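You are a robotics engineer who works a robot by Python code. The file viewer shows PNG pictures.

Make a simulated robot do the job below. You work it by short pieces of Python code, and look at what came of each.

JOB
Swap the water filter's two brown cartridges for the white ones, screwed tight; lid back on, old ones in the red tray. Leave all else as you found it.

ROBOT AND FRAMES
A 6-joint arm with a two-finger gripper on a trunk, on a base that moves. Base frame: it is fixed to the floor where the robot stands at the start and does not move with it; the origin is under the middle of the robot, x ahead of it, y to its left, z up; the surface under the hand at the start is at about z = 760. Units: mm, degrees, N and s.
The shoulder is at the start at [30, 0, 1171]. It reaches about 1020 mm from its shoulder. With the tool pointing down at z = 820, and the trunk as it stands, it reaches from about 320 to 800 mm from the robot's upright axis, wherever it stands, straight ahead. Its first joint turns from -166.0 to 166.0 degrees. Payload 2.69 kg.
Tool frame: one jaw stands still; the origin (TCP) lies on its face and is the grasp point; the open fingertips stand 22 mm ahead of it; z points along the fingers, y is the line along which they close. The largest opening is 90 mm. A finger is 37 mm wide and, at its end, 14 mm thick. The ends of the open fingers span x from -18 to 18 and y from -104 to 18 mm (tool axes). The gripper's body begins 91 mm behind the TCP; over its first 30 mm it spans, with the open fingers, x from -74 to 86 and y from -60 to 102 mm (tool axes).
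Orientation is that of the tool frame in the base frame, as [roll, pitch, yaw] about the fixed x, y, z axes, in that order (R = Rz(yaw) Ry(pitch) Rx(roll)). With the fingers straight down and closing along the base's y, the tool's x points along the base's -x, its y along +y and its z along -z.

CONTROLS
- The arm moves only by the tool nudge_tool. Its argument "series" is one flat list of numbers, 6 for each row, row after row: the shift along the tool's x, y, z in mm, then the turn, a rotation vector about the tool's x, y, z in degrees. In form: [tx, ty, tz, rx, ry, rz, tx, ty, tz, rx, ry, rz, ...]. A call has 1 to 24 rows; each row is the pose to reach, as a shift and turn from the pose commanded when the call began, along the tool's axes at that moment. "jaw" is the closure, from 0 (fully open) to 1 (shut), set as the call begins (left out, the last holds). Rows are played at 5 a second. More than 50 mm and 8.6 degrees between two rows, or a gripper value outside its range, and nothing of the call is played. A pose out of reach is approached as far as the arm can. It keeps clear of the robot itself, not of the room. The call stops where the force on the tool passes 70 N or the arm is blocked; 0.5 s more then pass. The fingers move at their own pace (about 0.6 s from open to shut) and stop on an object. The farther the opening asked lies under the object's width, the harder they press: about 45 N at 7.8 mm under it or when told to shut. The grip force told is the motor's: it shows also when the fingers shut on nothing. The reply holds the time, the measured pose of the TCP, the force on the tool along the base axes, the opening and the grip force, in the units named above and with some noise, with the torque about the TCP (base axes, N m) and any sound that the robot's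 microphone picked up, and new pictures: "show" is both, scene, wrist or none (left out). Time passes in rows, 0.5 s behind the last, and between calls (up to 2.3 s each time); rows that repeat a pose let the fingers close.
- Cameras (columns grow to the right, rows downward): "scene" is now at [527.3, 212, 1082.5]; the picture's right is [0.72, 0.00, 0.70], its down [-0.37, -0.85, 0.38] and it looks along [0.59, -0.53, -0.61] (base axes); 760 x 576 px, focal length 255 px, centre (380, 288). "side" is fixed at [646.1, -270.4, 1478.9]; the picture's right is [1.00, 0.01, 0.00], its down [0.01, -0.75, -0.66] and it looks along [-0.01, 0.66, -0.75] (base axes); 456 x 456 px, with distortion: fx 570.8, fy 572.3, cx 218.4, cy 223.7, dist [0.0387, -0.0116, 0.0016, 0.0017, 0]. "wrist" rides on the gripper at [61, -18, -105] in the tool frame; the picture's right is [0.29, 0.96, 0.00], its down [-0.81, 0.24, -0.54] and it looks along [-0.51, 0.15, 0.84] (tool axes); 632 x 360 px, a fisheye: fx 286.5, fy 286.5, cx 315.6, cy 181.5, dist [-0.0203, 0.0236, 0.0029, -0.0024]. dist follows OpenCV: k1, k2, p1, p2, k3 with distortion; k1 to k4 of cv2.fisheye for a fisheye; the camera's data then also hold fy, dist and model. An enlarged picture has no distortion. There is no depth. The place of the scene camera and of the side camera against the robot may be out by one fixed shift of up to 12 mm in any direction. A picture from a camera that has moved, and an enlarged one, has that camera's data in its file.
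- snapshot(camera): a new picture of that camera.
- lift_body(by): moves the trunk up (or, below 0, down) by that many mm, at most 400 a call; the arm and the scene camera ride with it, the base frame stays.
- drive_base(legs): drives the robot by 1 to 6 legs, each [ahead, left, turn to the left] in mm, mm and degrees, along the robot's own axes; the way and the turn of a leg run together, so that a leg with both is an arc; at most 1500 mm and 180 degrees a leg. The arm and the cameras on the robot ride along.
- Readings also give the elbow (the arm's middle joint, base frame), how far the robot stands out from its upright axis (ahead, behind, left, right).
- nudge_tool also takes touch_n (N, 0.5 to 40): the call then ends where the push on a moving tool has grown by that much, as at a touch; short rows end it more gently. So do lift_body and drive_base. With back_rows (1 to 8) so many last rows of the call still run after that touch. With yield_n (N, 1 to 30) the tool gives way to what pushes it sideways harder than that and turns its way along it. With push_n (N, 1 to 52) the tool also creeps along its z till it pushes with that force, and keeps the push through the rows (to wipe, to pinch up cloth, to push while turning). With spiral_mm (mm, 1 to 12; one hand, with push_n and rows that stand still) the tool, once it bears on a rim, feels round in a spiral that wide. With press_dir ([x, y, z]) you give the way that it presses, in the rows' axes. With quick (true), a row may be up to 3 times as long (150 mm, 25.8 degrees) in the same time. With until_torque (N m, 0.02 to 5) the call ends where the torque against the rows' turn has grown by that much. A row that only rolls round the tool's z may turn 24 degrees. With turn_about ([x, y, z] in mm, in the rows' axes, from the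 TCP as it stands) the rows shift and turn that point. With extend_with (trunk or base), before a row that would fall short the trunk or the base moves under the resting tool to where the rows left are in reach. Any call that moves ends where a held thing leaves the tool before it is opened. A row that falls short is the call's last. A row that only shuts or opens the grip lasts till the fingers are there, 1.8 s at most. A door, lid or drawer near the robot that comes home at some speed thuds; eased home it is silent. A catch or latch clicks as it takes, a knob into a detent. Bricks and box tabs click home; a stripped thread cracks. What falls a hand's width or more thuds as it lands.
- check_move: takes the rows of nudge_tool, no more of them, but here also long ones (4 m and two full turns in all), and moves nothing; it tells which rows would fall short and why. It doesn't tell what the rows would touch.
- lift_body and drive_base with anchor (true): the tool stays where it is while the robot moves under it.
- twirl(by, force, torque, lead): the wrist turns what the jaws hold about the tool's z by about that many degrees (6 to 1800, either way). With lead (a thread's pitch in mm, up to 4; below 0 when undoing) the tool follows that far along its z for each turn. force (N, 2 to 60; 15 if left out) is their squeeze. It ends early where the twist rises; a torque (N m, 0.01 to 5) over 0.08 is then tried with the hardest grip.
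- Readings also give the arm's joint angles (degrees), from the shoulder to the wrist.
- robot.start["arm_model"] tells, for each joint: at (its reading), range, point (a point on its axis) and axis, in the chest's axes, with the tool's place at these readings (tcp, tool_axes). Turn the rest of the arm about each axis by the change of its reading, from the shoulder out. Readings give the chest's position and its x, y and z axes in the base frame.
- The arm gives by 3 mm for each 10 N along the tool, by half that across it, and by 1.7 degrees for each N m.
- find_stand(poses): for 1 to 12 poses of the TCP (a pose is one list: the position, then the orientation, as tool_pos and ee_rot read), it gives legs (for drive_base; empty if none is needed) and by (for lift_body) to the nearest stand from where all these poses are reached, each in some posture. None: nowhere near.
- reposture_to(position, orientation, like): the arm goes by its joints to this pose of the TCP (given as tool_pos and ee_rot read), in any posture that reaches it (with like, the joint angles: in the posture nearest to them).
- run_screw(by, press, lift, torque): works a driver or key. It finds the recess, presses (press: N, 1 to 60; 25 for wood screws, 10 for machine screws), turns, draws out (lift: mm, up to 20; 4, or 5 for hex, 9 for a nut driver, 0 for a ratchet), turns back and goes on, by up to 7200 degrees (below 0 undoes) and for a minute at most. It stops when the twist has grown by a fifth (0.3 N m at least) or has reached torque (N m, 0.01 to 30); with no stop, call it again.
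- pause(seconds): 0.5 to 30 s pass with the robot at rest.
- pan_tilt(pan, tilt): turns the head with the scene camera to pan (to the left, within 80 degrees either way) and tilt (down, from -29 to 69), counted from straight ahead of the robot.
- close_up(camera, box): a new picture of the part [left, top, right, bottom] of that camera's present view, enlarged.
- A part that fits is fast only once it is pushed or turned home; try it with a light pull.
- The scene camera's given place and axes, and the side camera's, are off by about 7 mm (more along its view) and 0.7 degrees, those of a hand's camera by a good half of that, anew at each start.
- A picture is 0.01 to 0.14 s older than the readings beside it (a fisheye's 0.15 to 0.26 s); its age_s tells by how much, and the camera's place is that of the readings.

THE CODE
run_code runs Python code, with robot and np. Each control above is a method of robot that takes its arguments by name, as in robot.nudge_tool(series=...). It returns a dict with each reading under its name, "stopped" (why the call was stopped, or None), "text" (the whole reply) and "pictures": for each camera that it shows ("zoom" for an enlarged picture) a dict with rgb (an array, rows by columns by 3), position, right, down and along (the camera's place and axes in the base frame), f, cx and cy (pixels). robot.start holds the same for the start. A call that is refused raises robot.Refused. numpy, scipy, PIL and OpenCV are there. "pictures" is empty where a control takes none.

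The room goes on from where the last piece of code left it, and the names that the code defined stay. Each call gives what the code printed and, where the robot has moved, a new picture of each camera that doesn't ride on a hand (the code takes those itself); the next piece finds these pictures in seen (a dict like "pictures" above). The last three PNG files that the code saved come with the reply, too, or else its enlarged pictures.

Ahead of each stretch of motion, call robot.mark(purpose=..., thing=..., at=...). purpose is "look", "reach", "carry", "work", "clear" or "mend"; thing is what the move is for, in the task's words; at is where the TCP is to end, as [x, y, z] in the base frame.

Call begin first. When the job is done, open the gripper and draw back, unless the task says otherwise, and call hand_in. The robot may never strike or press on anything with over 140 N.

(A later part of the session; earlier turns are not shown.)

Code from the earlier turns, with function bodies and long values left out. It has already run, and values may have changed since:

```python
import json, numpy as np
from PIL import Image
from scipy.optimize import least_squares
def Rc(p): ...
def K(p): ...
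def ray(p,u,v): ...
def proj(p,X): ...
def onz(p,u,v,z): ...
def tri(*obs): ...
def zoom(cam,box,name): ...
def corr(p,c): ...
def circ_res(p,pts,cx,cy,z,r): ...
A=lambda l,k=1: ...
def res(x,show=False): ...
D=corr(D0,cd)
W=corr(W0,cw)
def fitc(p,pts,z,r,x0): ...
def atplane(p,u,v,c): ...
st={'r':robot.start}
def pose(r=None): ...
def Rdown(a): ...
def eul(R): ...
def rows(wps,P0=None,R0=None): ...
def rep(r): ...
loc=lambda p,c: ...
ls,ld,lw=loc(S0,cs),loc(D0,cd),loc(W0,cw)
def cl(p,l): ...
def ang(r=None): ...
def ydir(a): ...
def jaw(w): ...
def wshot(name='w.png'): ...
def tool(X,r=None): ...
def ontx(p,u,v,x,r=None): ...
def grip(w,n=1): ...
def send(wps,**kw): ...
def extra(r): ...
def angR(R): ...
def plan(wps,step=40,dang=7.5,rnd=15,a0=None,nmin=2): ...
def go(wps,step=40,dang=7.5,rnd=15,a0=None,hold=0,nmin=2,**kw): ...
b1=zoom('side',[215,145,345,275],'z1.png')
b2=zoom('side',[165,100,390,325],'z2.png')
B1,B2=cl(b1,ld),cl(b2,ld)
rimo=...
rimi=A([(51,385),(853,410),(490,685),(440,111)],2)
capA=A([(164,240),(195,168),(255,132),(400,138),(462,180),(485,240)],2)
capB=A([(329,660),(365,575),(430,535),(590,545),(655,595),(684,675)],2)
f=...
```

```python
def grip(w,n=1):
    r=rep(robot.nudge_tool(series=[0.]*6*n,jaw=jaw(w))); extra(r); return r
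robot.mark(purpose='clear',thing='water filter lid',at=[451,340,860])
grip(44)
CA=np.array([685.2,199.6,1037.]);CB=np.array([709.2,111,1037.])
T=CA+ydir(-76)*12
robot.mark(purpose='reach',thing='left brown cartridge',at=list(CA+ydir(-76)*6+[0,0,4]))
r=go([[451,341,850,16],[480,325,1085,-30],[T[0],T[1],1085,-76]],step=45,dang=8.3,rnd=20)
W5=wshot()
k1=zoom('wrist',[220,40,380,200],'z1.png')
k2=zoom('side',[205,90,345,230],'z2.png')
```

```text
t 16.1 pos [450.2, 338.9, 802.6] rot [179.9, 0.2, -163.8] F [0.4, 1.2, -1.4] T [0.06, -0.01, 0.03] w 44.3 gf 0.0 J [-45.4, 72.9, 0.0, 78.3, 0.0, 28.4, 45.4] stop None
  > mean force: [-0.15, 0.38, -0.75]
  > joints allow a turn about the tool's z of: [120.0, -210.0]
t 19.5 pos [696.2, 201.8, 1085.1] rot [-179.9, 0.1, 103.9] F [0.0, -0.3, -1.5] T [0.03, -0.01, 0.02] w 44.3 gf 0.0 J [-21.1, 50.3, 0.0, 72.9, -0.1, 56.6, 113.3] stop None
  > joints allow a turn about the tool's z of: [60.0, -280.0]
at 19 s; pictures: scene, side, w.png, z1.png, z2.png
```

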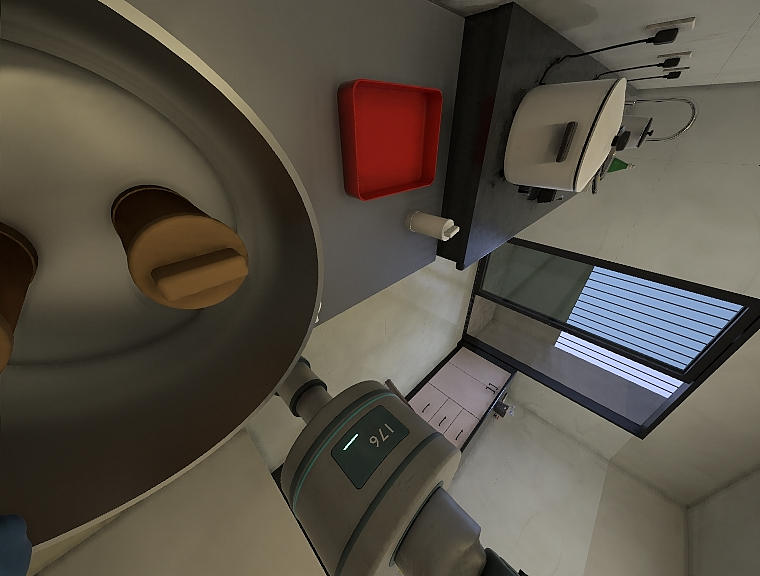

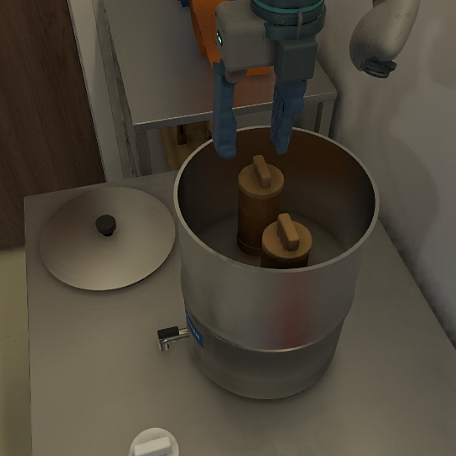

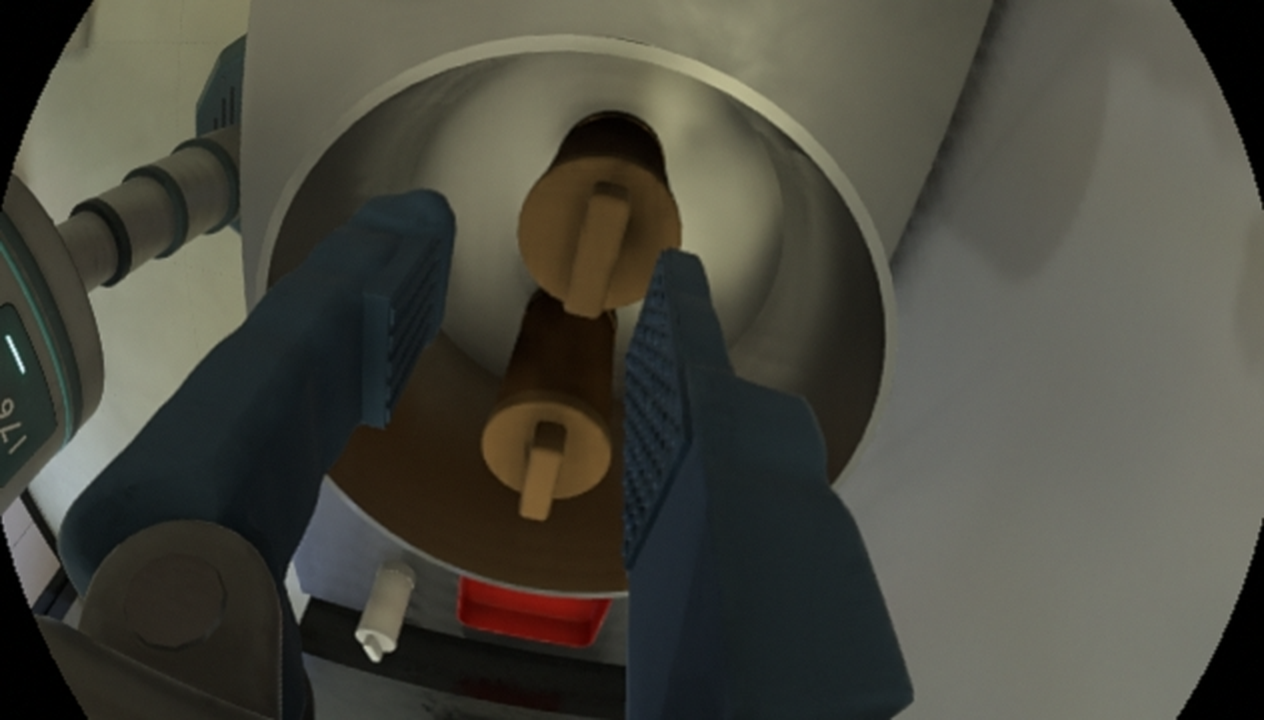

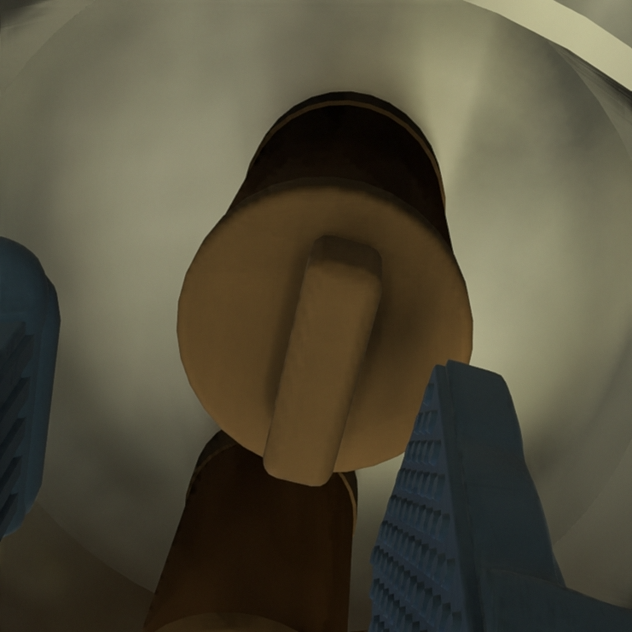

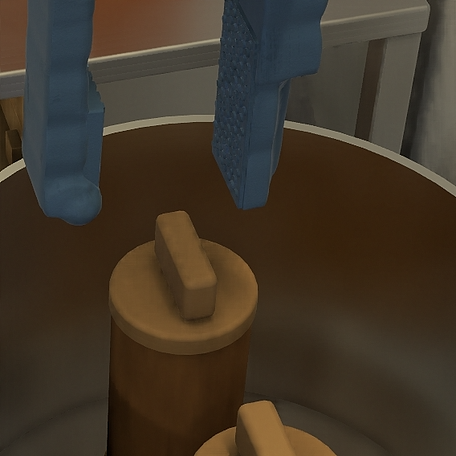

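```python
K1=cl(k1,lw);K2=cl(k2,ld);Wc=cl(W5,lw)
k3=zoom('scene',[105,175,265,320],'z3.png');k4=zoom('wrist',[230,185,315,270],'z4.png')
capW=[(177,325),(190,272),(188,385),(215,425),(250,451),(370,466),(400,455),(472,325),(464,280)]
for z in(1013,1015,1017):
    f=least_squares(lambda x:circ_res(K1,capW,x[0],x[1],z,x[2]),[685,200,26]);print(z,f.x,f.fun)
for z in(1034,1036,1038):
    c=np.array([onz(K1,*q,z) for q in[(304,266),(381,280),(328,489),(261,472)]]);print(z,c.mean(0),c[:,:2].tolist())
print(tri((K1,318,380),(B1,165,75)))
rimW=A([(258,290),(300,170),(400,75),(520,36),(640,44),(760,95),(850,182),(897,330),(870,440),(560,596),(440,560),(340,497)],2)
f=least_squares(lambda x:circ_res(Wc,rimW,x[0],x[1],x[2],108),[698,156,1045]);print(f.x,f.fun)
X,e=tri((K1,449,361),(K2,219,151));print('fixed tip',X,e,tool(X))
```

```text
1013 [686.77 197.2   27.2 ] [-0.16 -2.05  1.8   1.56 -0.23 -1.56 -0.45 -0.66  1.8 ]
1015 [686.51 197.88  26.89] [-0.16 -2.05  1.8   1.56 -0.23 -1.56 -0.45 -0.66  1.8 ]
1017 [686.24 198.55  26.58] [-0.16 -2.05  1.8   1.56 -0.23 -1.56 -0.45 -0.66  1.8 ]
1034 [ 686.32  197.34 1034.  ] [[675.2466650268767, 213.27088676278984], [686.6998971665525, 217.50938184999796], [697.5283668301622, 180.81250863900948], [685.7929650031128, 177.7722841911098]]
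1036 [ 686.02  198.11 1036.  ] [[675.092924832237, 213.83133087295138], [686.3998598462429, 218.01568581518885], [697.0900127475735, 181.78755775896275], [685.5045123225862, 178.7861674229273]]
1038 [ 685.73  198.87 1038.  ] [[674.9391846375974, 214.39177498311292], [686.0998225259333, 218.52198978037973], [696.6516586649848, 182.76260687891607], [685.2160596420595, 179.80005065474484]]
(array([ 686.26,  199.67, 1038.84]), [0.8, 0.8])
[ 698.4   155.08 1044.68] [ 0.43 -0.82  0.31  0.72 -0.34 -0.56  0.02  0.31  0.1   0.56 -1.69  0.86]
fixed tip [ 696.55  220.58 1064.46] [1.2, 1.2] [18.19  4.89 20.6 ]
at 19 s; pictures: z3.png, z4.png
```

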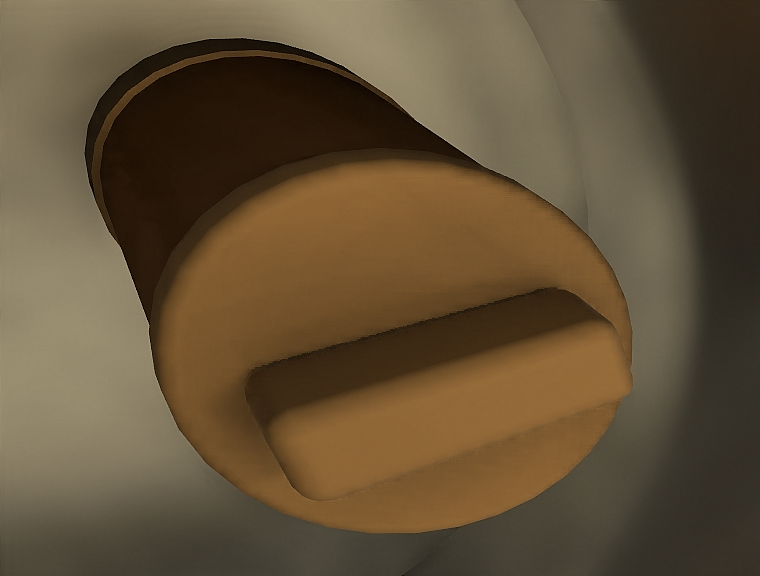

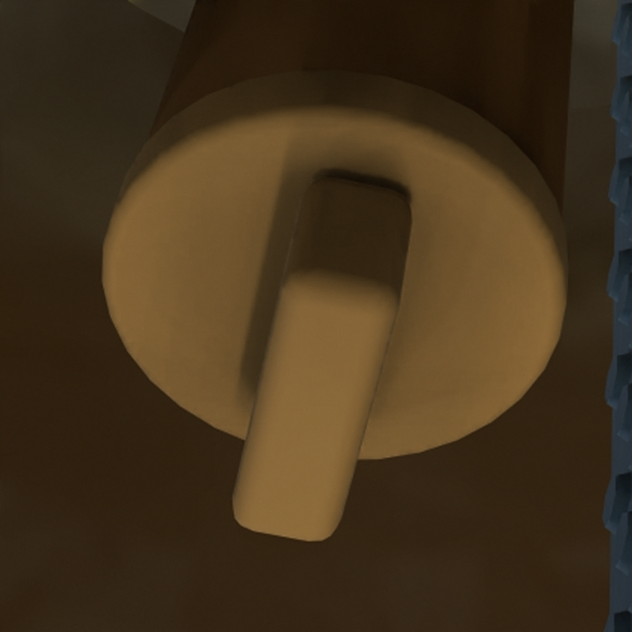

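```python
K3=cl(k3,ls);K4=cl(k4,lw)
c=np.array([onz(K4,*q,1036) for q in[(281,276),(399,291),(332,544),(228,528)]]);print('B wrist',c.mean(0),c[:,:2].round(1).tolist())
c=np.array([onz(K3,*q,1036) for q in[(262,417),(607,318),(637,394),(305,504)]]);print('B scene',c.mean(0),c[:,:2].round(1).tolist())
CA=np.array([685.7,198.5,1037.]);a=-74.5
T1=CA+ydir(a)*10;T=CA+ydir(a)*6
r=go([[T1[0],T1[1],1049,a],[T[0],T[1],1041,a]],step=15,rnd=3,jaw=jaw(30))
if np.linalg.norm(r['contact_force'])<8: r=grip(0,2)
k1=zoom('wrist',[220,70,380,230],'z1.png')
k2=zoom('side',[215,120,315,220],'z2.png')
```

```text
B wrist [ 711.39  107.24 1036.  ] [[700.5, 123.5], [711.7, 127.9], [722.3, 90.6], [711.1, 87.0]]
B scene [ 712.42  110.16 1036.  ] [[713.6, 129.7], [722.6, 93.6], [711.3, 90.0], [702.2, 127.3]]
t 20.7 pos [690.3, 199.7, 1043.0] rot [180.0, 0.0, 105.1] F [1.2, 0.9, 2.3] T [0.07, 0.0, 0.01] w 29.7 gf 0.0 J [-21.1, 52.9, 0.0, 75.3, -0.1, 51.5, 112.2] stop None
  > joints allow a turn about the tool's z of: [60.0, -280.0]
t 21.6 pos [689.8, 199.6, 1043.0] rot [179.4, 0.0, 104.9] F [0.1, -1.1, 4.3] T [0.07, -0.25, -0.11] w 11.1 gf 45.1 J [-21.2, 52.7, 0.0, 75.8, -0.3, 50.7, 112.7] stop None
  > mean force: [0.5, 0.09, 3.09]
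  > joints allow a turn about the tool's z of: [60.0, -280.0]
at 22 s; pictures: scene, side, z1.png, z2.png
```

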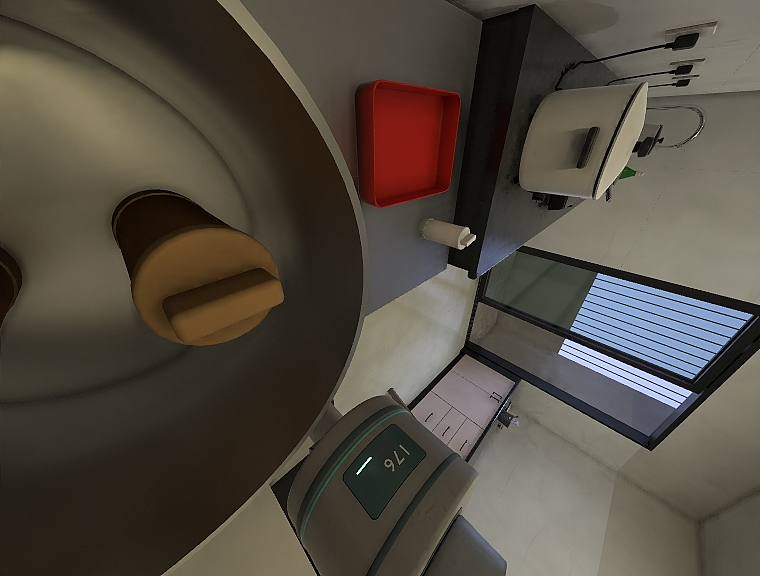

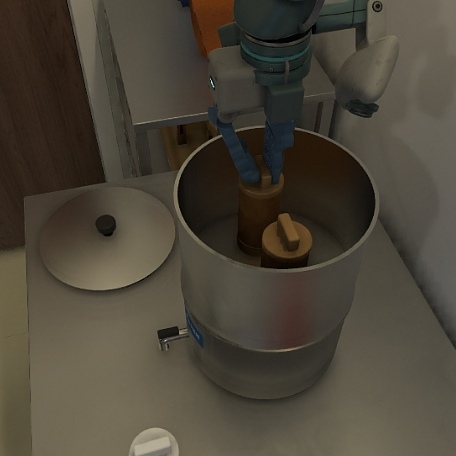

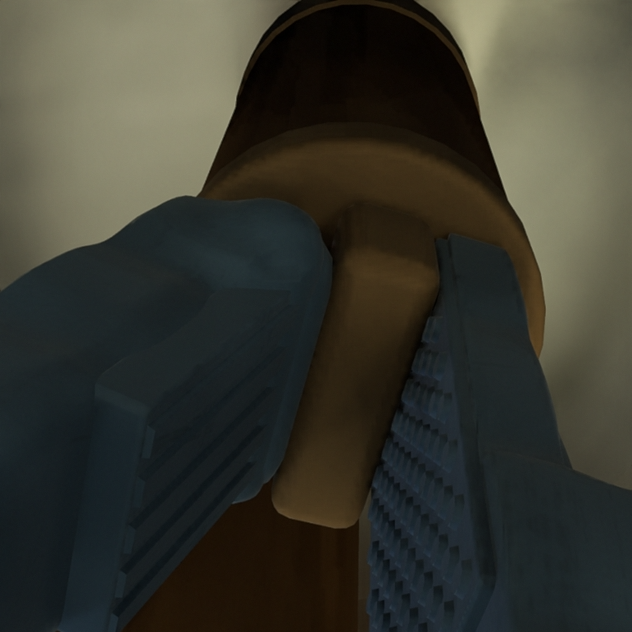

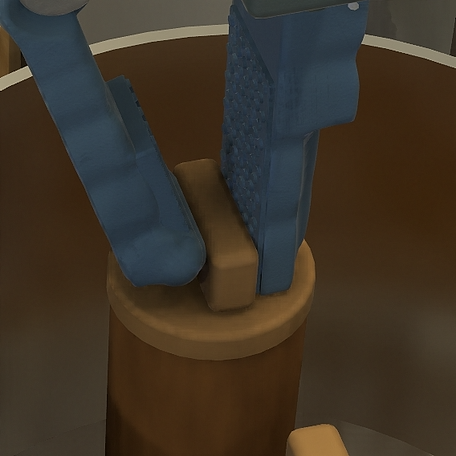

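```python
HW=5.7
def turn(C,a0,a1,z0,z1,d=8.4,ease=True,**kw):
    n=int(np.ceil(abs(a1-a0)/d))
    while True:
        w=np.array([min(1,(i+1)/2,(n-i)/2) if ease else 1 for i in range(n)],float)
        if abs(a1-a0)/w.sum()*w.max()<=d: break
        n+=1
    t=np.cumsum(w)/w.sum()
    A_=a0+(a1-a0)*t;Z_=z0+(z1-z0)*t
    k=max(int(np.ceil(n/24)),int(np.ceil(abs(a1-a0)/172)))
    for idx in np.array_split(np.arange(n),k):
        r=send([(np.array([C[0],C[1],Z_[i]])+HW*ydir(A_[i]),Rdown(A_[i])) for i in idx],**kw)
        P,R=pose();print('   centre',P-HW*R[:,1],'a',round(ang(),1))
        if r['stopped']:break
    return r
CA=np.array([685.3,198.3,1039.])
robot.mark(purpose='work',thing='left brown cartridge',at=[688,193,1046])
r=turn(CA,-74.5,-14.5,1042.5,1043.3,d=7)
k2=zoom('side',[140,110,400,370],'z2.png')
```

```text
t 24.0 pos [686.1, 202.4, 1043.0] rot [179.6, 0.0, 165.5] F [-3.7, -0.3, -1.1] T [0.25, -0.15, -0.03] w 11.1 gf 45.0 J [-21.5, 52.6, 0.0, 76.0, 0.3, 50.9, 52.0] stop None
  > joints allow a turn about the tool's z of: [120.0, -220.0]
   centre [ 684.67  196.88 1042.96] a -14.5
at 24 s; pictures: scene, side, z2.png
```

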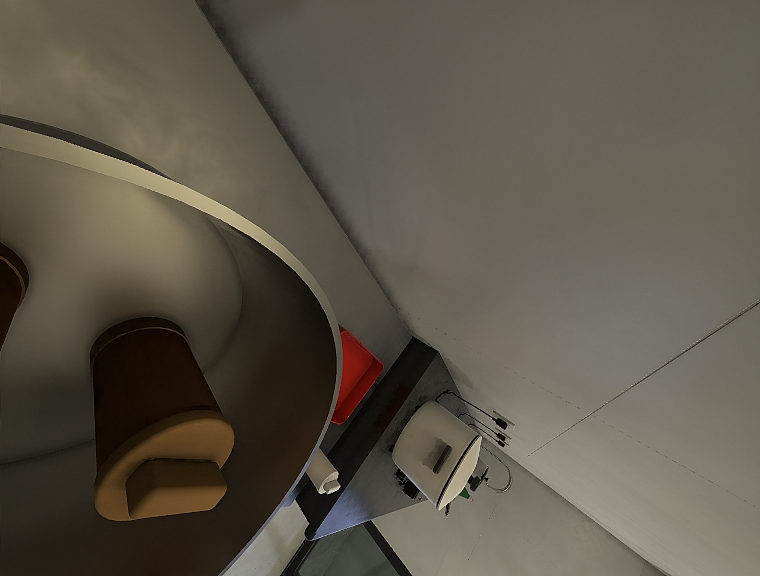

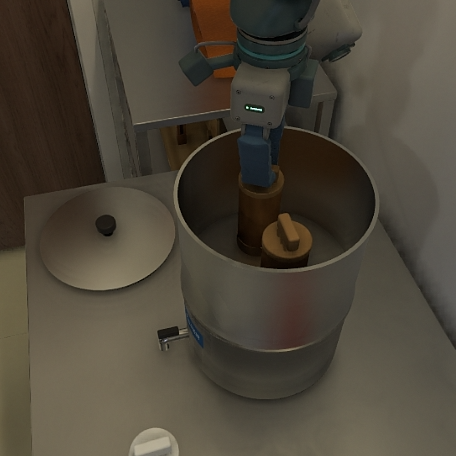

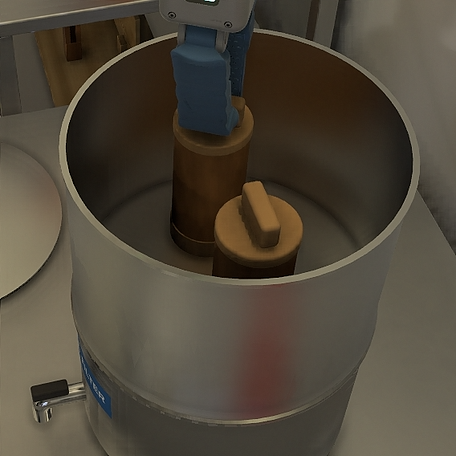

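```python
CA=np.array([684.6,197.6,1039.])
r=turn(CA,-14.5,200,1043.3,1045.6)
k2=zoom('side',[205,140,335,270],'z2.png')
```

```text
t 27.1 pos [679.0, 196.4, 1043.7] rot [179.8, 0.0, -83.1] F [1.3, -0.6, -4.9] T [0.03, 0.31, -0.05] w 11.1 gf 44.5 J [-21.5, 51.3, 0.0, 78.4, 0.1, 50.2, -59.4] stop None
  > joints allow a turn about the tool's z of: [230.0, -110.0]
   centre [ 684.66  197.08 1043.68] a 96.9
t 30.2 pos [684.2, 193.6, 1045.3] rot [180.0, 0.1, 20.0] F [-2.7, 3.9, 0.3] T [-0.32, -0.13, 0.01] w 11.1 gf 44.4 J [-20.9, 51.6, 0.0, 77.5, 0.0, 50.7, -163.0] stop None
  > joints allow a turn about the tool's z of: [330.0, -10.0]
   centre [ 682.25  198.96 1045.3 ] a -160.0
at 30 s; pictures: scene, side, z2.png
```

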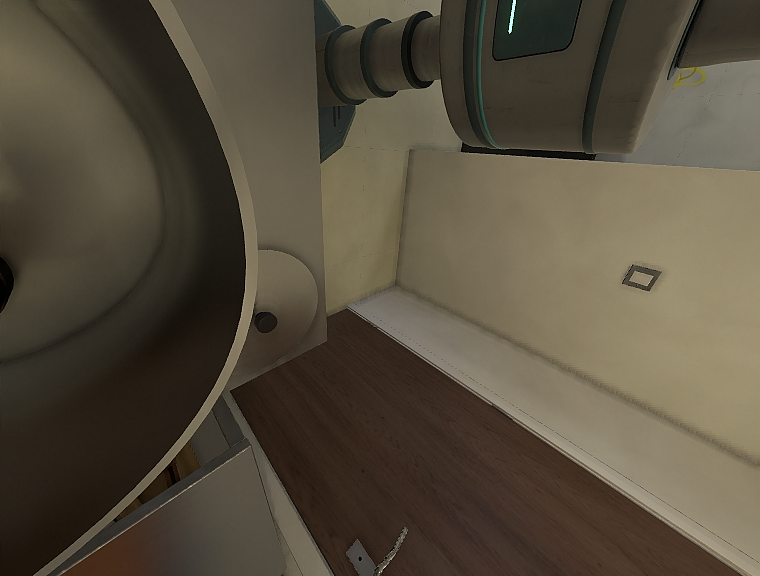

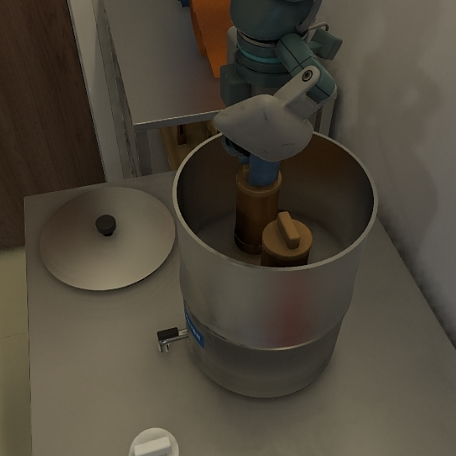

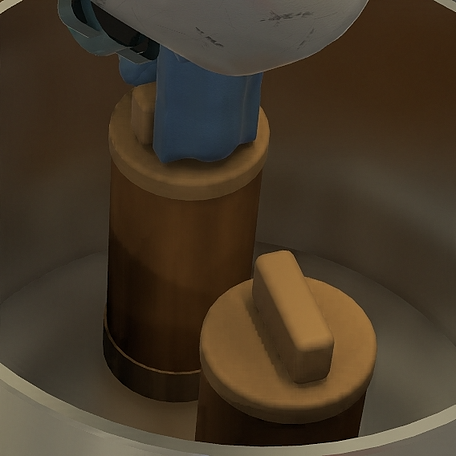

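```python
P,_=st['cmd']
r=go([[P[0]-0.8,P[1]+0.8,1062,200]],step=4,touch_n=7)
k2=zoom('side',[205,140,335,270],'z2.png')
```

```text
t 31.3 pos [684.4, 193.8, 1045.4] rot [179.6, 0.1, 20.0] F [-1.7, 3.7, 0.3] T [-0.18, -0.12, 0.0] w 11.1 gf 44.8 J [-21.0, 51.6, 0.0, 77.4, -0.4, 50.9, -162.6] stop stopped in row 3: the force on the tool changed by as much as was asked; the commanded pose now lies on the row's line, as far along as the tool got
  > joints allow a turn about the tool's z of: [330.0, -10.0]
  > stopped in row 3: the force on the tool changed by as much as was asked; the commanded pose now lies on the row's line, as far along as the tool got
at 31 s; pictures: scene, side, z2.png
```

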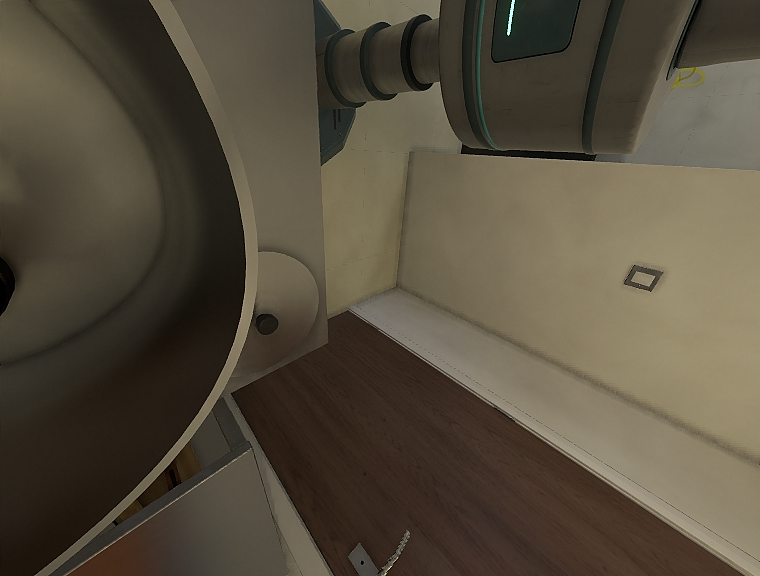

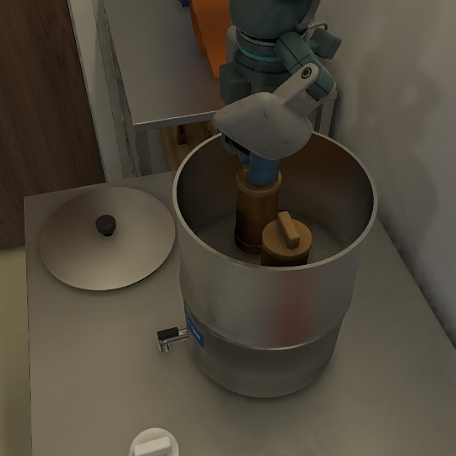

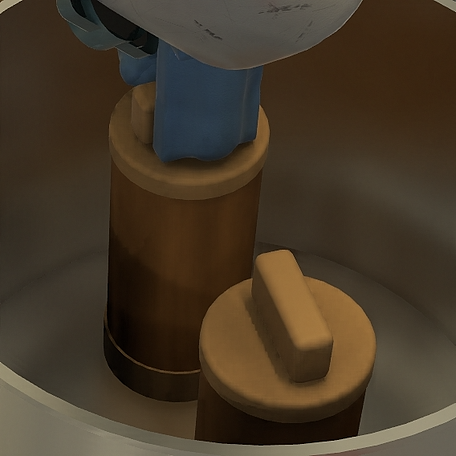

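```python
print('B now',onz(cl(k2,ld),292.5,299,1038),'B before',onz(B1,259,286.5,1038))
def sendC(L,a0,hw,**kw):
    """L: rows [cx,cy,z,a] of the point hw in front of the fixed jaw; a0 is the present commanded angle"""
    P0,R0=st['cmd'];C0=P0-hw*R0[:,1];ser=[]
    for q in L: ser+=list(R0.T@(np.array(q[:3],float)-C0))+[0,0,-(q[3]-a0)]
    r=rep(robot.nudge_tool(series=[float(v) for v in ser],turn_about=[0,-hw,0],**kw));extra(r)
    if r['stopped'] or any(k in kw for k in('push_n','yield_n')): st['cmd']=(pose()[0],Rdown(ang()))
    else: st['cmd']=(np.array(L[-1][:3],float)+hw*ydir(L[-1][3]),Rdown(L[-1][3]))
    P,R=pose();print('   centre',P-HW*R[:,1],'a',round(ang(),1))
    return r
def hop(C,a0,a1,z):
    grip(28)
    C=np.array([C[0],C[1],0.]);hw=11
    L=[list(C+[0,0,z+8])+[a0],list(C+[0,0,z+25])+[a0]]
    w=np.array([.45,1,1,1,1,1,1,1,.45]);t=np.cumsum(w)/w.sum()
    L+=[list(C+[0,0,z+25])+[a0+(a1-a0)*u] for u in t]
    L+=[list(C+[0,0,z+21])+[a1],list(C+[0,0,z+12])+[a1],list(C+[0,0,z+4]-1.5*ydir(a1))+[a1],list(C+[0,0,z]-(hw-HW)*ydir(a1))+[a1]]
    r=sendC(L,a0,hw)
    if not r['stopped'] and np.linalg.norm(r['contact_force'])<9: r=grip(0)
    return r
st['cmd']=(np.array([686.5,192.3,1045.6]),Rdown(200))
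CA=np.array([683.3,198.6,1039.])
r=hop(CA,200,20,1046)
k2=zoom('side',[205,140,335,270],'z2.png')
k1=zoom('wrist',[220,70,380,230],'z1.png')
```

```text
B now [ 710.79  114.01 1038.  ] B before [ 711.1  112.1 1038. ]
t 32.5 pos [684.6, 193.1, 1045.6] rot [179.4, 0.1, 20.1] F [0.1, -0.6, -0.3] T [-0.02, 0.03, 0.0] w 28.2 gf 0.1 J [-21.2, 51.7, 0.0, 77.2, -0.7, 51.1, -162.3] stop None
  > mean force: [-1.05, 0.72, -0.94]
  > joints allow a turn about the tool's z of: [330.0, -10.0]
Traceback (most recent call last):
  File "code25", line 24, in <module>
    r=hop(CA,200,20,1046)
  File "code25", line 19, in hop
    r=sendC(L,a0,hw)
  File "code25", line 7, in sendC
    r=rep(robot.nudge_tool(series=[float(v) for v in ser],turn_about=[0,-hw,0],**kw));extra(r)
          ~~~~~~~~~~~~~~~~^^^^^^^^^^^^^^^^^^^^^^^^^^^^^^^^^^^^^^^^^^^^^^^^^^^^^^^^^^
Refused: row 4 steps farther than a row can; nothing moved
at 32 s; pictures: scene, side
```

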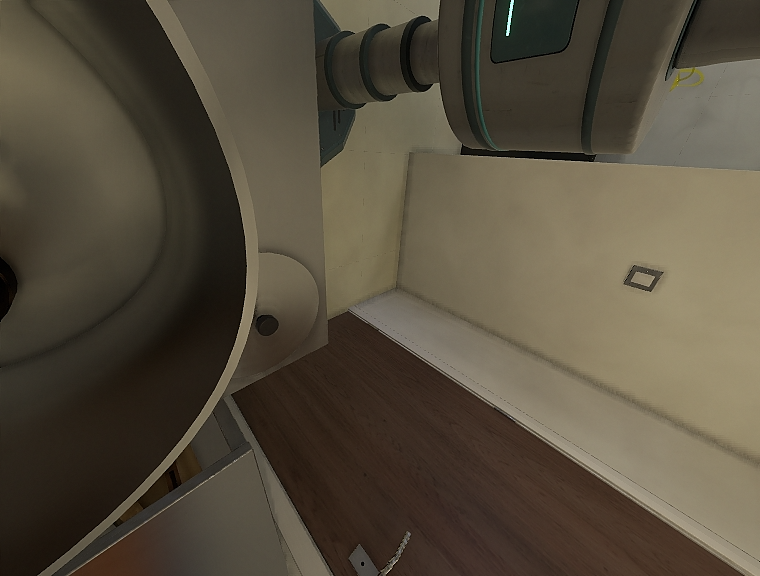

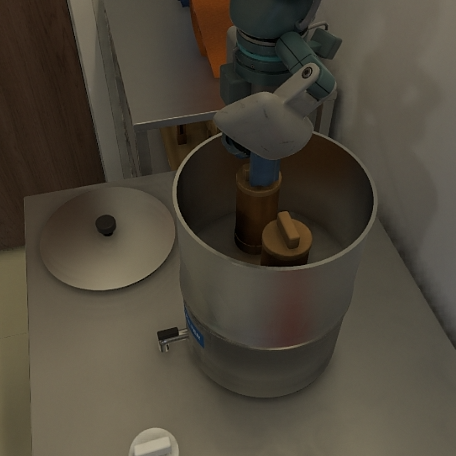

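```python
def sendA(L,a0,**kw):
    """L: rows [x,y,z,a] of the TCP; a0 the present commanded angle"""
    P0,R0=st['cmd'];ser=[]
    for q in L: ser+=list(R0.T@(np.array(q[:3],float)-P0))+[0,0,-(q[3]-a0)]
    r=rep(robot.nudge_tool(series=[float(v) for v in ser],**kw));extra(r)
    if r['stopped'] or any(k in kw for k in('push_n','yield_n')): st['cmd']=(pose()[0],Rdown(ang()))
    else: st['cmd']=(np.array(L[-1][:3],float),Rdown(L[-1][3]))
    P,R=pose();print('   centre',P-HW*R[:,1],'a',round(ang(),1))
    return r
def hop(C,a0,a1,z,opened=False):
    if not opened: grip(28)
    C=np.array([C[0],C[1],0.]);s_=np.sign(a1-a0)
    pt=lambda d,a,h,aa=None: list(C+d*ydir(a)+[0,0,z+h])+[a if aa is None else aa]
    L=[pt(10,a0,8),pt(10,a0,22),pt(0,a0,26,a0+8*s_),pt(10.5,a1,26,a0+16*s_)]
    L+=[pt(10.5,a1,26,u) for u in np.linspace(a0+16*s_,a1-6*s_,8)[1:]]
    L+=[pt(10.5,a1,23),pt(10.5,a1,13),pt(9,a1,4),pt(HW+.3,a1,0)]
    r=sendA(L,a0)
    if not r['stopped'] and np.linalg.norm(r['contact_force'])<9: r=grip(0)
    return r
CA=np.array([683.8,198.8,1039.])
r=hop(CA,200,20,1046,opened=True)
k2=zoom('side',[205,140,335,270],'z2.png')
k1=zoom('wrist',[220,70,380,230],'z1.png')
```

```text
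t 35.7 pos [681.4, 203.9, 1048.1] rot [179.9, 0.0, -160.2] F [-0.4, 1.6, 1.2] T [-0.02, 0.0, -0.02] w 28.2 gf 0.0 J [-21.9, 51.9, 0.0, 76.5, 0.1, 51.4, 18.0] stop None
  > joints allow a turn about the tool's z of: [150.0, -190.0]
   centre [ 683.33  198.54 1048.09] a 19.8
t 36.5 pos [680.8, 204.5, 1048.8] rot [179.9, -0.1, -160.2] F [-2.1, 3.0, 4.0] T [0.0, 0.0, -0.03] w 0.0 gf 38.7 J [-21.9, 51.9, 0.0, 76.3, 0.2, 51.6, 18.0] stop None
  > mean force: [-2.0, 2.75, 3.83]
  > joints allow a turn about the tool's z of: [150.0, -190.0]
at 37 s; pictures: scene, side, z2.png, z1.png
```

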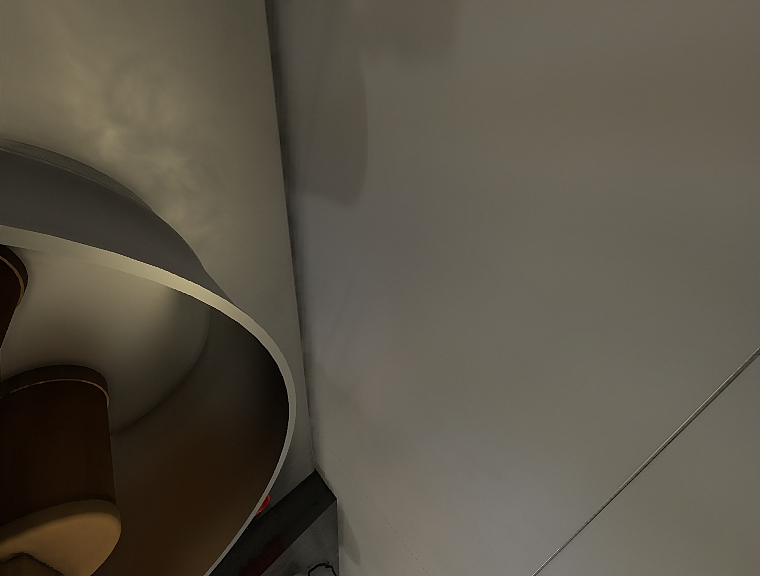

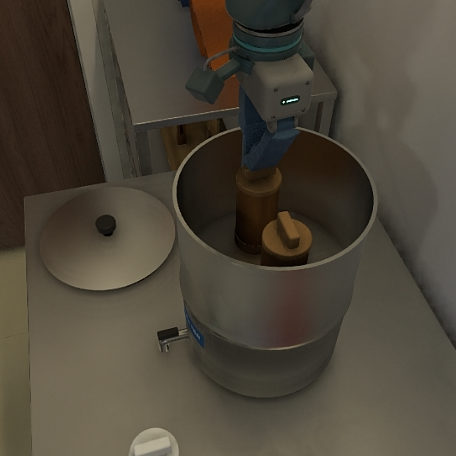

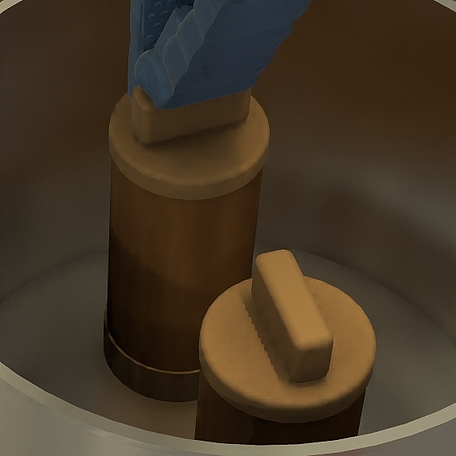

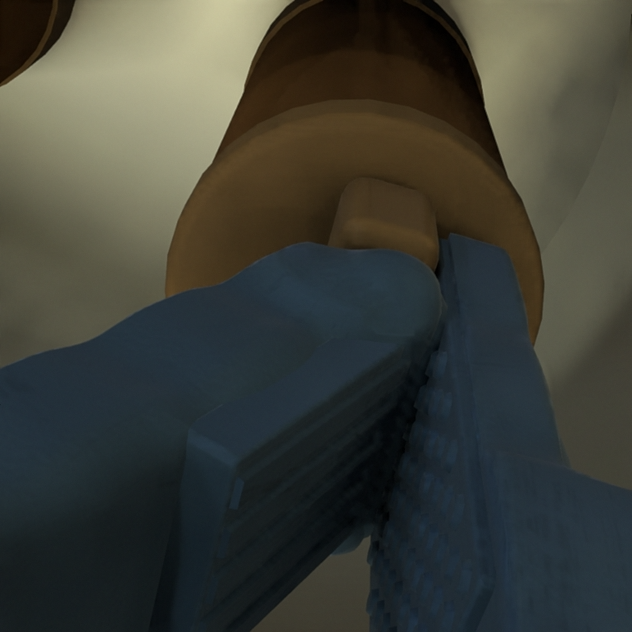

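```python
robot.mark(purpose='mend',thing='left brown cartridge',at=[681.8,204.2,1040])
grip(28)
T=CA+ydir(20)*8.5
r=sendA([[T[0],T[1],z,20] for z in(1045,1042,1040,1038,1036,1034)],20,touch_n=4)
k2=zoom('side',[225,140,305,220],'z2.png')
k1=zoom('wrist',[220,70,380,230],'z1.png')
```

```text
t 38.3 pos [680.5, 204.5, 1049.0] rot [-179.9, -0.2, -160.2] F [0.2, 0.6, -0.2] T [0.02, 0.0, -0.02] w 28.1 gf 0.0 J [-21.9, 51.9, 0.0, 76.4, 0.1, 51.7, 18.2] stop None
  > mean force: [-0.53, 1.51, 1.18]
  > joints allow a turn about the tool's z of: [150.0, -190.0]
t 39.5 pos [680.2, 206.2, 1043.4] rot [-179.9, -0.2, -160.1] F [-0.3, -0.2, 0.4] T [0.05, -0.01, 0.02] w 28.1 gf 0.1 J [-22.1, 52.3, 0.0, 76.4, 0.1, 51.3, 18.3] stop stopped in row 4: the force on the tool changed by as much as was asked; the commanded pose now lies on the row's line, as far along as the tool got
  > joints allow a turn about the tool's z of: [150.0, -190.0]
  > stopped in row 4: the force on the tool changed by as much as was asked; the commanded pose now lies on the row's line, as far along as the tool got
   centre [ 682.14  200.84 1043.41] a 19.9
at 40 s; pictures: scene, side, z2.png, z1.png
```

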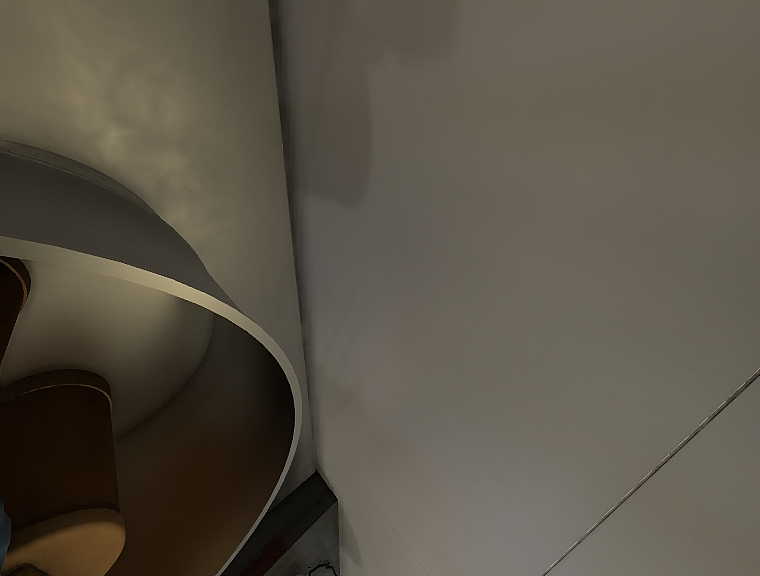

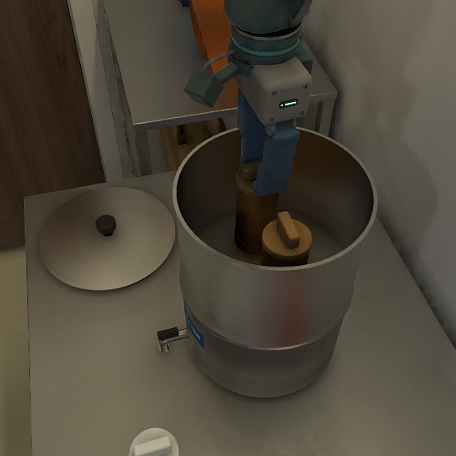

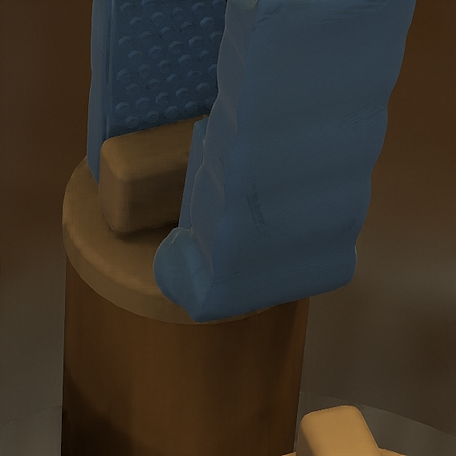

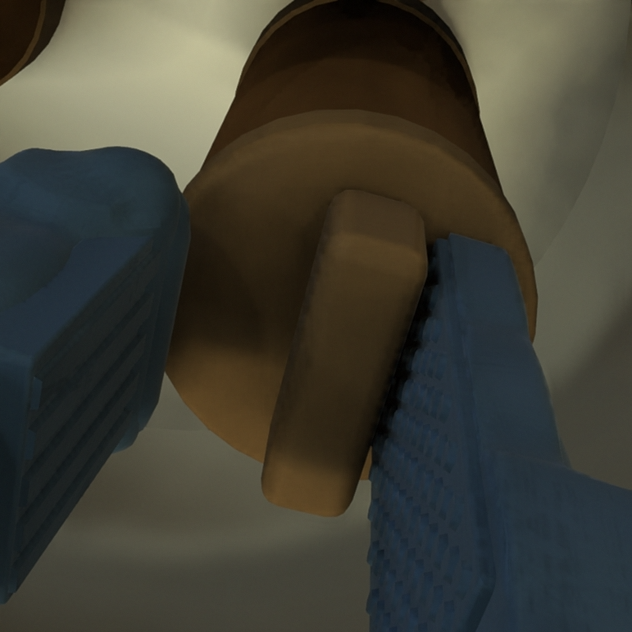

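```python
K1=cl(k1,lw);K2=cl(k2,ld)
capW=[(168,375),(195,420),(230,451),(260,467),(368,480),(536,325),(533,265),(515,222)]
for z in(1016,1018,1020,1022):
    f=least_squares(lambda x:circ_res(K1,capW,x[0],x[1],z,x[2]),[685,200,26]);print(z,f.x,f.fun.round(0),tool([f.x[0],f.x[1],z]))
for z in(1036,1038,1040,1042):
    c=np.array([onz(K1,*q,z) for q in[(322,232),(429,250),(346,521),(256,498)]]);print(z,tool(c.mean(0)),np.linalg.norm(c-np.roll(c,1,0),axis=1))
X,e=tri((K1,334,187),(K2,114,236));print('tab base corner',X,e,tool(X))
X,e=tri((K1,322,232),(K2,114,182));print('tab top corner',X,e,tool(X))
```

```text
1016 [682.05 199.59  27.32] [-3.  1.  2.  2. -2. -1.  1.  1.] [ 0.41 -6.8  27.41]
1018 [681.25 199.09  26.91] [-3.  1.  2.  2. -2. -1.  1.  1.] [ 1.35 -7.   25.42]
1020 [680.44 198.59  26.5 ] [-3.  1.  2.  2. -2. -1.  1.  1.] [ 2.28 -7.2  23.42]
1022 [679.64 198.09  26.09] [-3.  1.  2.  2. -2. -1.  1.  1.] [ 3.21 -7.4  21.42]
1036 [ 1.16 -7.4   7.42] [38.14 12.41 39.8  12.45]
1038 [ 2.25 -7.63  5.42] [37.47 12.19 39.09 12.23]
1040 [ 3.33 -7.85  3.43] [36.79 11.97 38.39 12.01]
1042 [ 4.42 -8.08  1.43] [36.11 11.75 37.68 11.79]
tab base corner [ 666.    186.28 1027.18] [2.3, 2.3] [ 20.08 -13.87  16.32]
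tab top corner [ 665.9   185.58 1042.71] [1.9, 1.9] [ 20.46 -14.52   0.78]
at 40 s; pictures: none, as the robot has not moved
```

```python
st['cmd']=(np.array([T[0],T[1],1043.2]),Rdown(20))
CA=np.array([682.8,199.0,1039.])
T=CA+ydir(20)*5.9
r=sendA([[T[0],T[1],1042,20]]*3,20,jaw=1.0)
k1=zoom('wrist',[220,70,380,230],'z1.png')
if r['grip_width']>9 and r['finger_force']>30:
    robot.mark(purpose='work',thing='left brown cartridge',at=[684.8,193.6,1046])
    r=turn(CA,20,200,1043,1046)
    k2=zoom('side',[205,140,335,270],'z2.png')
    k3=zoom('wrist',[220,70,380,230],'z3.png')
```

```text
t 40.2 pos [680.3, 203.5, 1043.1] rot [179.6, 0.3, -160.1] F [1.5, -2.2, 4.1] T [0.3, 0.14, 0.02] w 11.1 gf 44.2 J [-22.0, 51.9, 0.0, 77.2, 0.2, 50.4, 18.0] stop None
  > mean force: [0.74, -0.51, 2.41]
  > joints allow a turn about the tool's z of: [150.0, -190.0]
   centre [ 682.24  198.14 1043.06] a 19.9
t 43.0 pos [677.3, 195.8, 1044.4] rot [179.6, 0.3, -66.0] F [4.6, 0.9, -4.3] T [-0.06, 0.27, -0.04] w 11.1 gf 45.2 J [-21.5, 51.0, 0.0, 78.8, 0.4, 50.1, -76.7] stop None
  > joints allow a turn about the tool's z of: [240.0, -90.0]
   centre [ 682.51  198.12 1044.36] a 114.0
t 45.6 pos [682.7, 192.7, 1044.6] rot [179.9, 0.1, 20.2] F [1.1, 3.2, -5.9] T [-0.26, 0.12, -0.04] w 11.1 gf 44.9 J [-21.0, 51.3, 0.0, 78.1, 0.0, 50.5, -163.0] stop None
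  > joints allow a turn about the tool's z of: [330.0, -10.0]
   centre [ 680.73  198.05 1044.59] a -159.8
at 46 s; pictures: scene, side, z1.png, z2.png, z3.png
```

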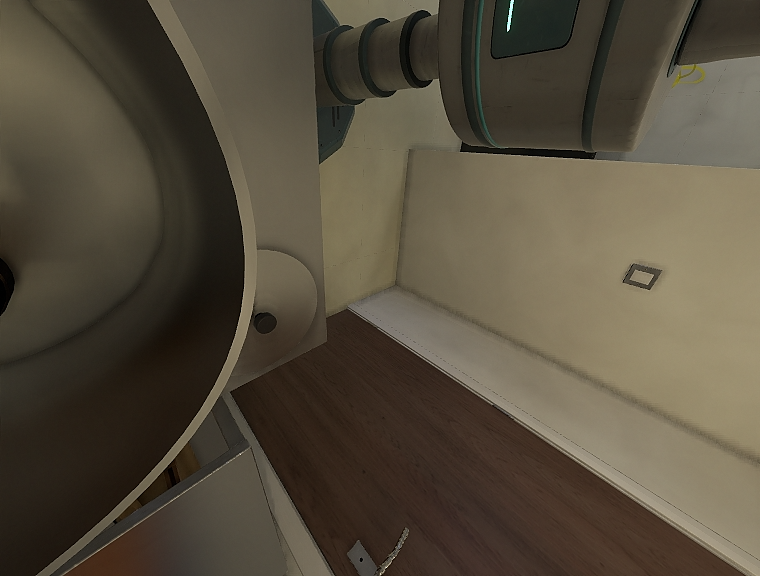

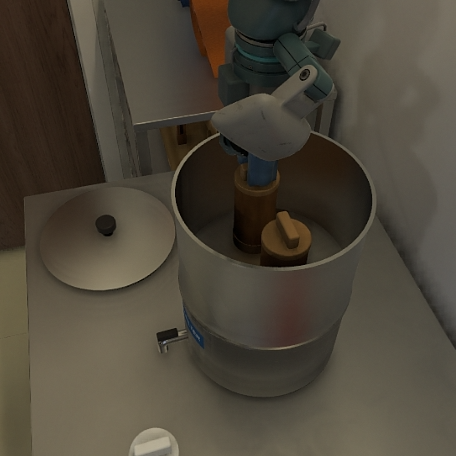

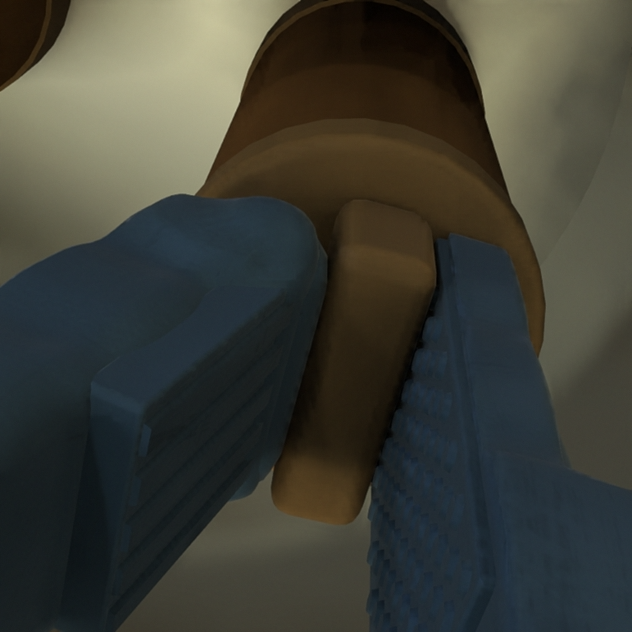

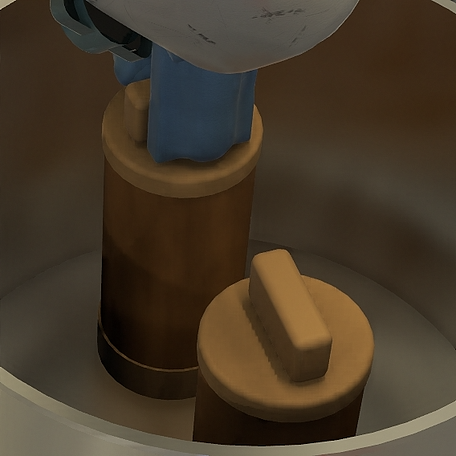

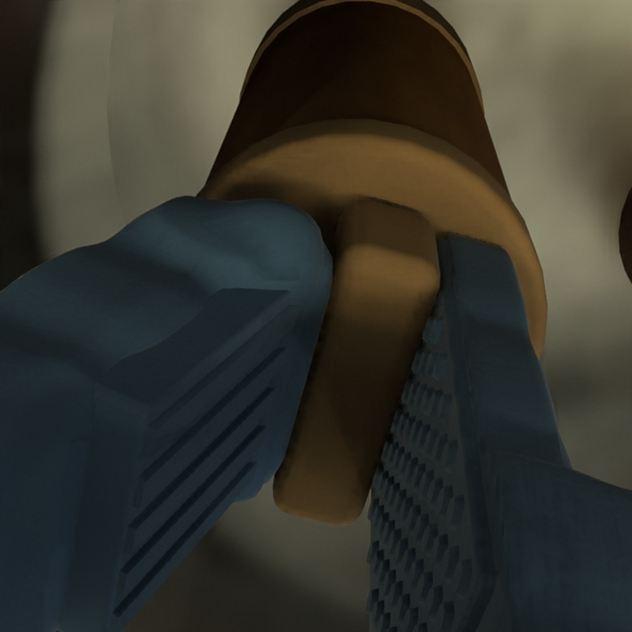

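```python
def close_on(C,a,z):
    T=np.array([C[0],C[1],0])+ydir(a)*5.9
    return sendA([[T[0],T[1],z,a]]*2,a,jaw=1.0)
def hop(C,a0,a1,z,opened=False):
    if not opened: grip(28)
    C=np.array([C[0],C[1],0.]);s_=np.sign(a1-a0)
    pt=lambda d,a,h,aa=None: list(C+d*ydir(a)+[0,0,z+h])+[a if aa is None else aa]
    L=[pt(10,a0,9),pt(10,a0,24),pt(0,a0,28,a0+8*s_),pt(10.5,a1,28,a0+16*s_)]
    L+=[pt(10.5,a1,28,u) for u in np.linspace(a0+16*s_,a1-6*s_,8)[1:]]
    L+=[pt(10.5,a1,23),pt(10.5,a1,12),pt(10,a1,4),pt(9,a1,0)]
    r=sendA(L,a0)
    if not r['stopped'] and np.linalg.norm(r['contact_force'])<12: r=close_on(C,a1,z)
    return r
held=lambda r: 9<r['grip_width']<13 and r['finger_force']>30
CA=np.array([681.6,198.8,1039.])
r=hop(CA,200,20,1043)
if held(r):
    r=turn(CA,20,110,1044,1045.5)
    r=turn(CA,110,200,1045.5,1047.2)
k2=zoom('side',[205,140,335,270],'z2.png')
k3=zoom('wrist',[220,50,380,210],'z3.png')
```

```text
t 46.7 pos [682.6, 192.6, 1044.4] rot [-179.9, 0.3, 20.0] F [0.5, 0.8, 0.4] T [-0.02, 0.01, -0.02] w 28.0 gf 0.1 J [-21.0, 51.5, 0.0, 77.7, 0.2, 50.8, -163.0] stop None
  > mean force: [0.23, 0.93, -0.41]
  > joints allow a turn about the tool's z of: [330.0, -10.0]
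t 50.0 pos [677.2, 205.4, 1043.4] rot [180.0, 0.0, -160.0] F [0.4, -0.5, 2.6] T [-0.04, 0.01, 0.01] w 28.0 gf 0.0 J [-22.3, 52.0, 0.0, 76.8, 0.0, 51.0, 18.6] stop None
  > joints allow a turn about the tool's z of: [150.0, -190.0]
   centre [ 679.15  200.04 1043.4 ] a 20.0
t 50.6 pos [677.9, 205.0, 1043.5] rot [179.7, 0.0, -160.1] F [-1.2, 1.8, 2.3] T [0.41, 0.05, -0.04] w 11.1 gf 44.3 J [-22.0, 51.9, 0.0, 77.1, 0.4, 50.7, 18.0] stop None
  > joints allow a turn about the tool's z of: [150.0, -190.0]
   centre [ 679.84  199.64 1043.47] a 19.9
t 53.3 pos [674.6, 197.0, 1044.7] rot [179.6, 0.1, -70.1] F [-1.7, 5.4, -0.6] T [-0.14, 0.21, 0.0] w 11.1 gf 45.3 J [-21.6, 51.0, 0.0, 78.7, 0.3, 50.4, -72.4] stop None
  > joints allow a turn about the tool's z of: [240.0, -100.0]
   centre [ 679.96  198.94 1044.66] a 109.9
t 56.2 pos [682.3, 193.0, 1045.6] rot [179.9, 0.0, 19.9] F [-1.5, 3.6, -4.6] T [-0.21, -0.11, -0.04] w 11.1 gf 44.2 J [-21.1, 51.1, 0.0, 78.3, -0.1, 50.4, -162.6] stop None
  > joints allow a turn about the tool's z of: [330.0, -10.0]
   centre [ 680.36  198.36 1045.59] a -160.1
at 56 s; pictures: scene, side, z2.png, z3.png
```

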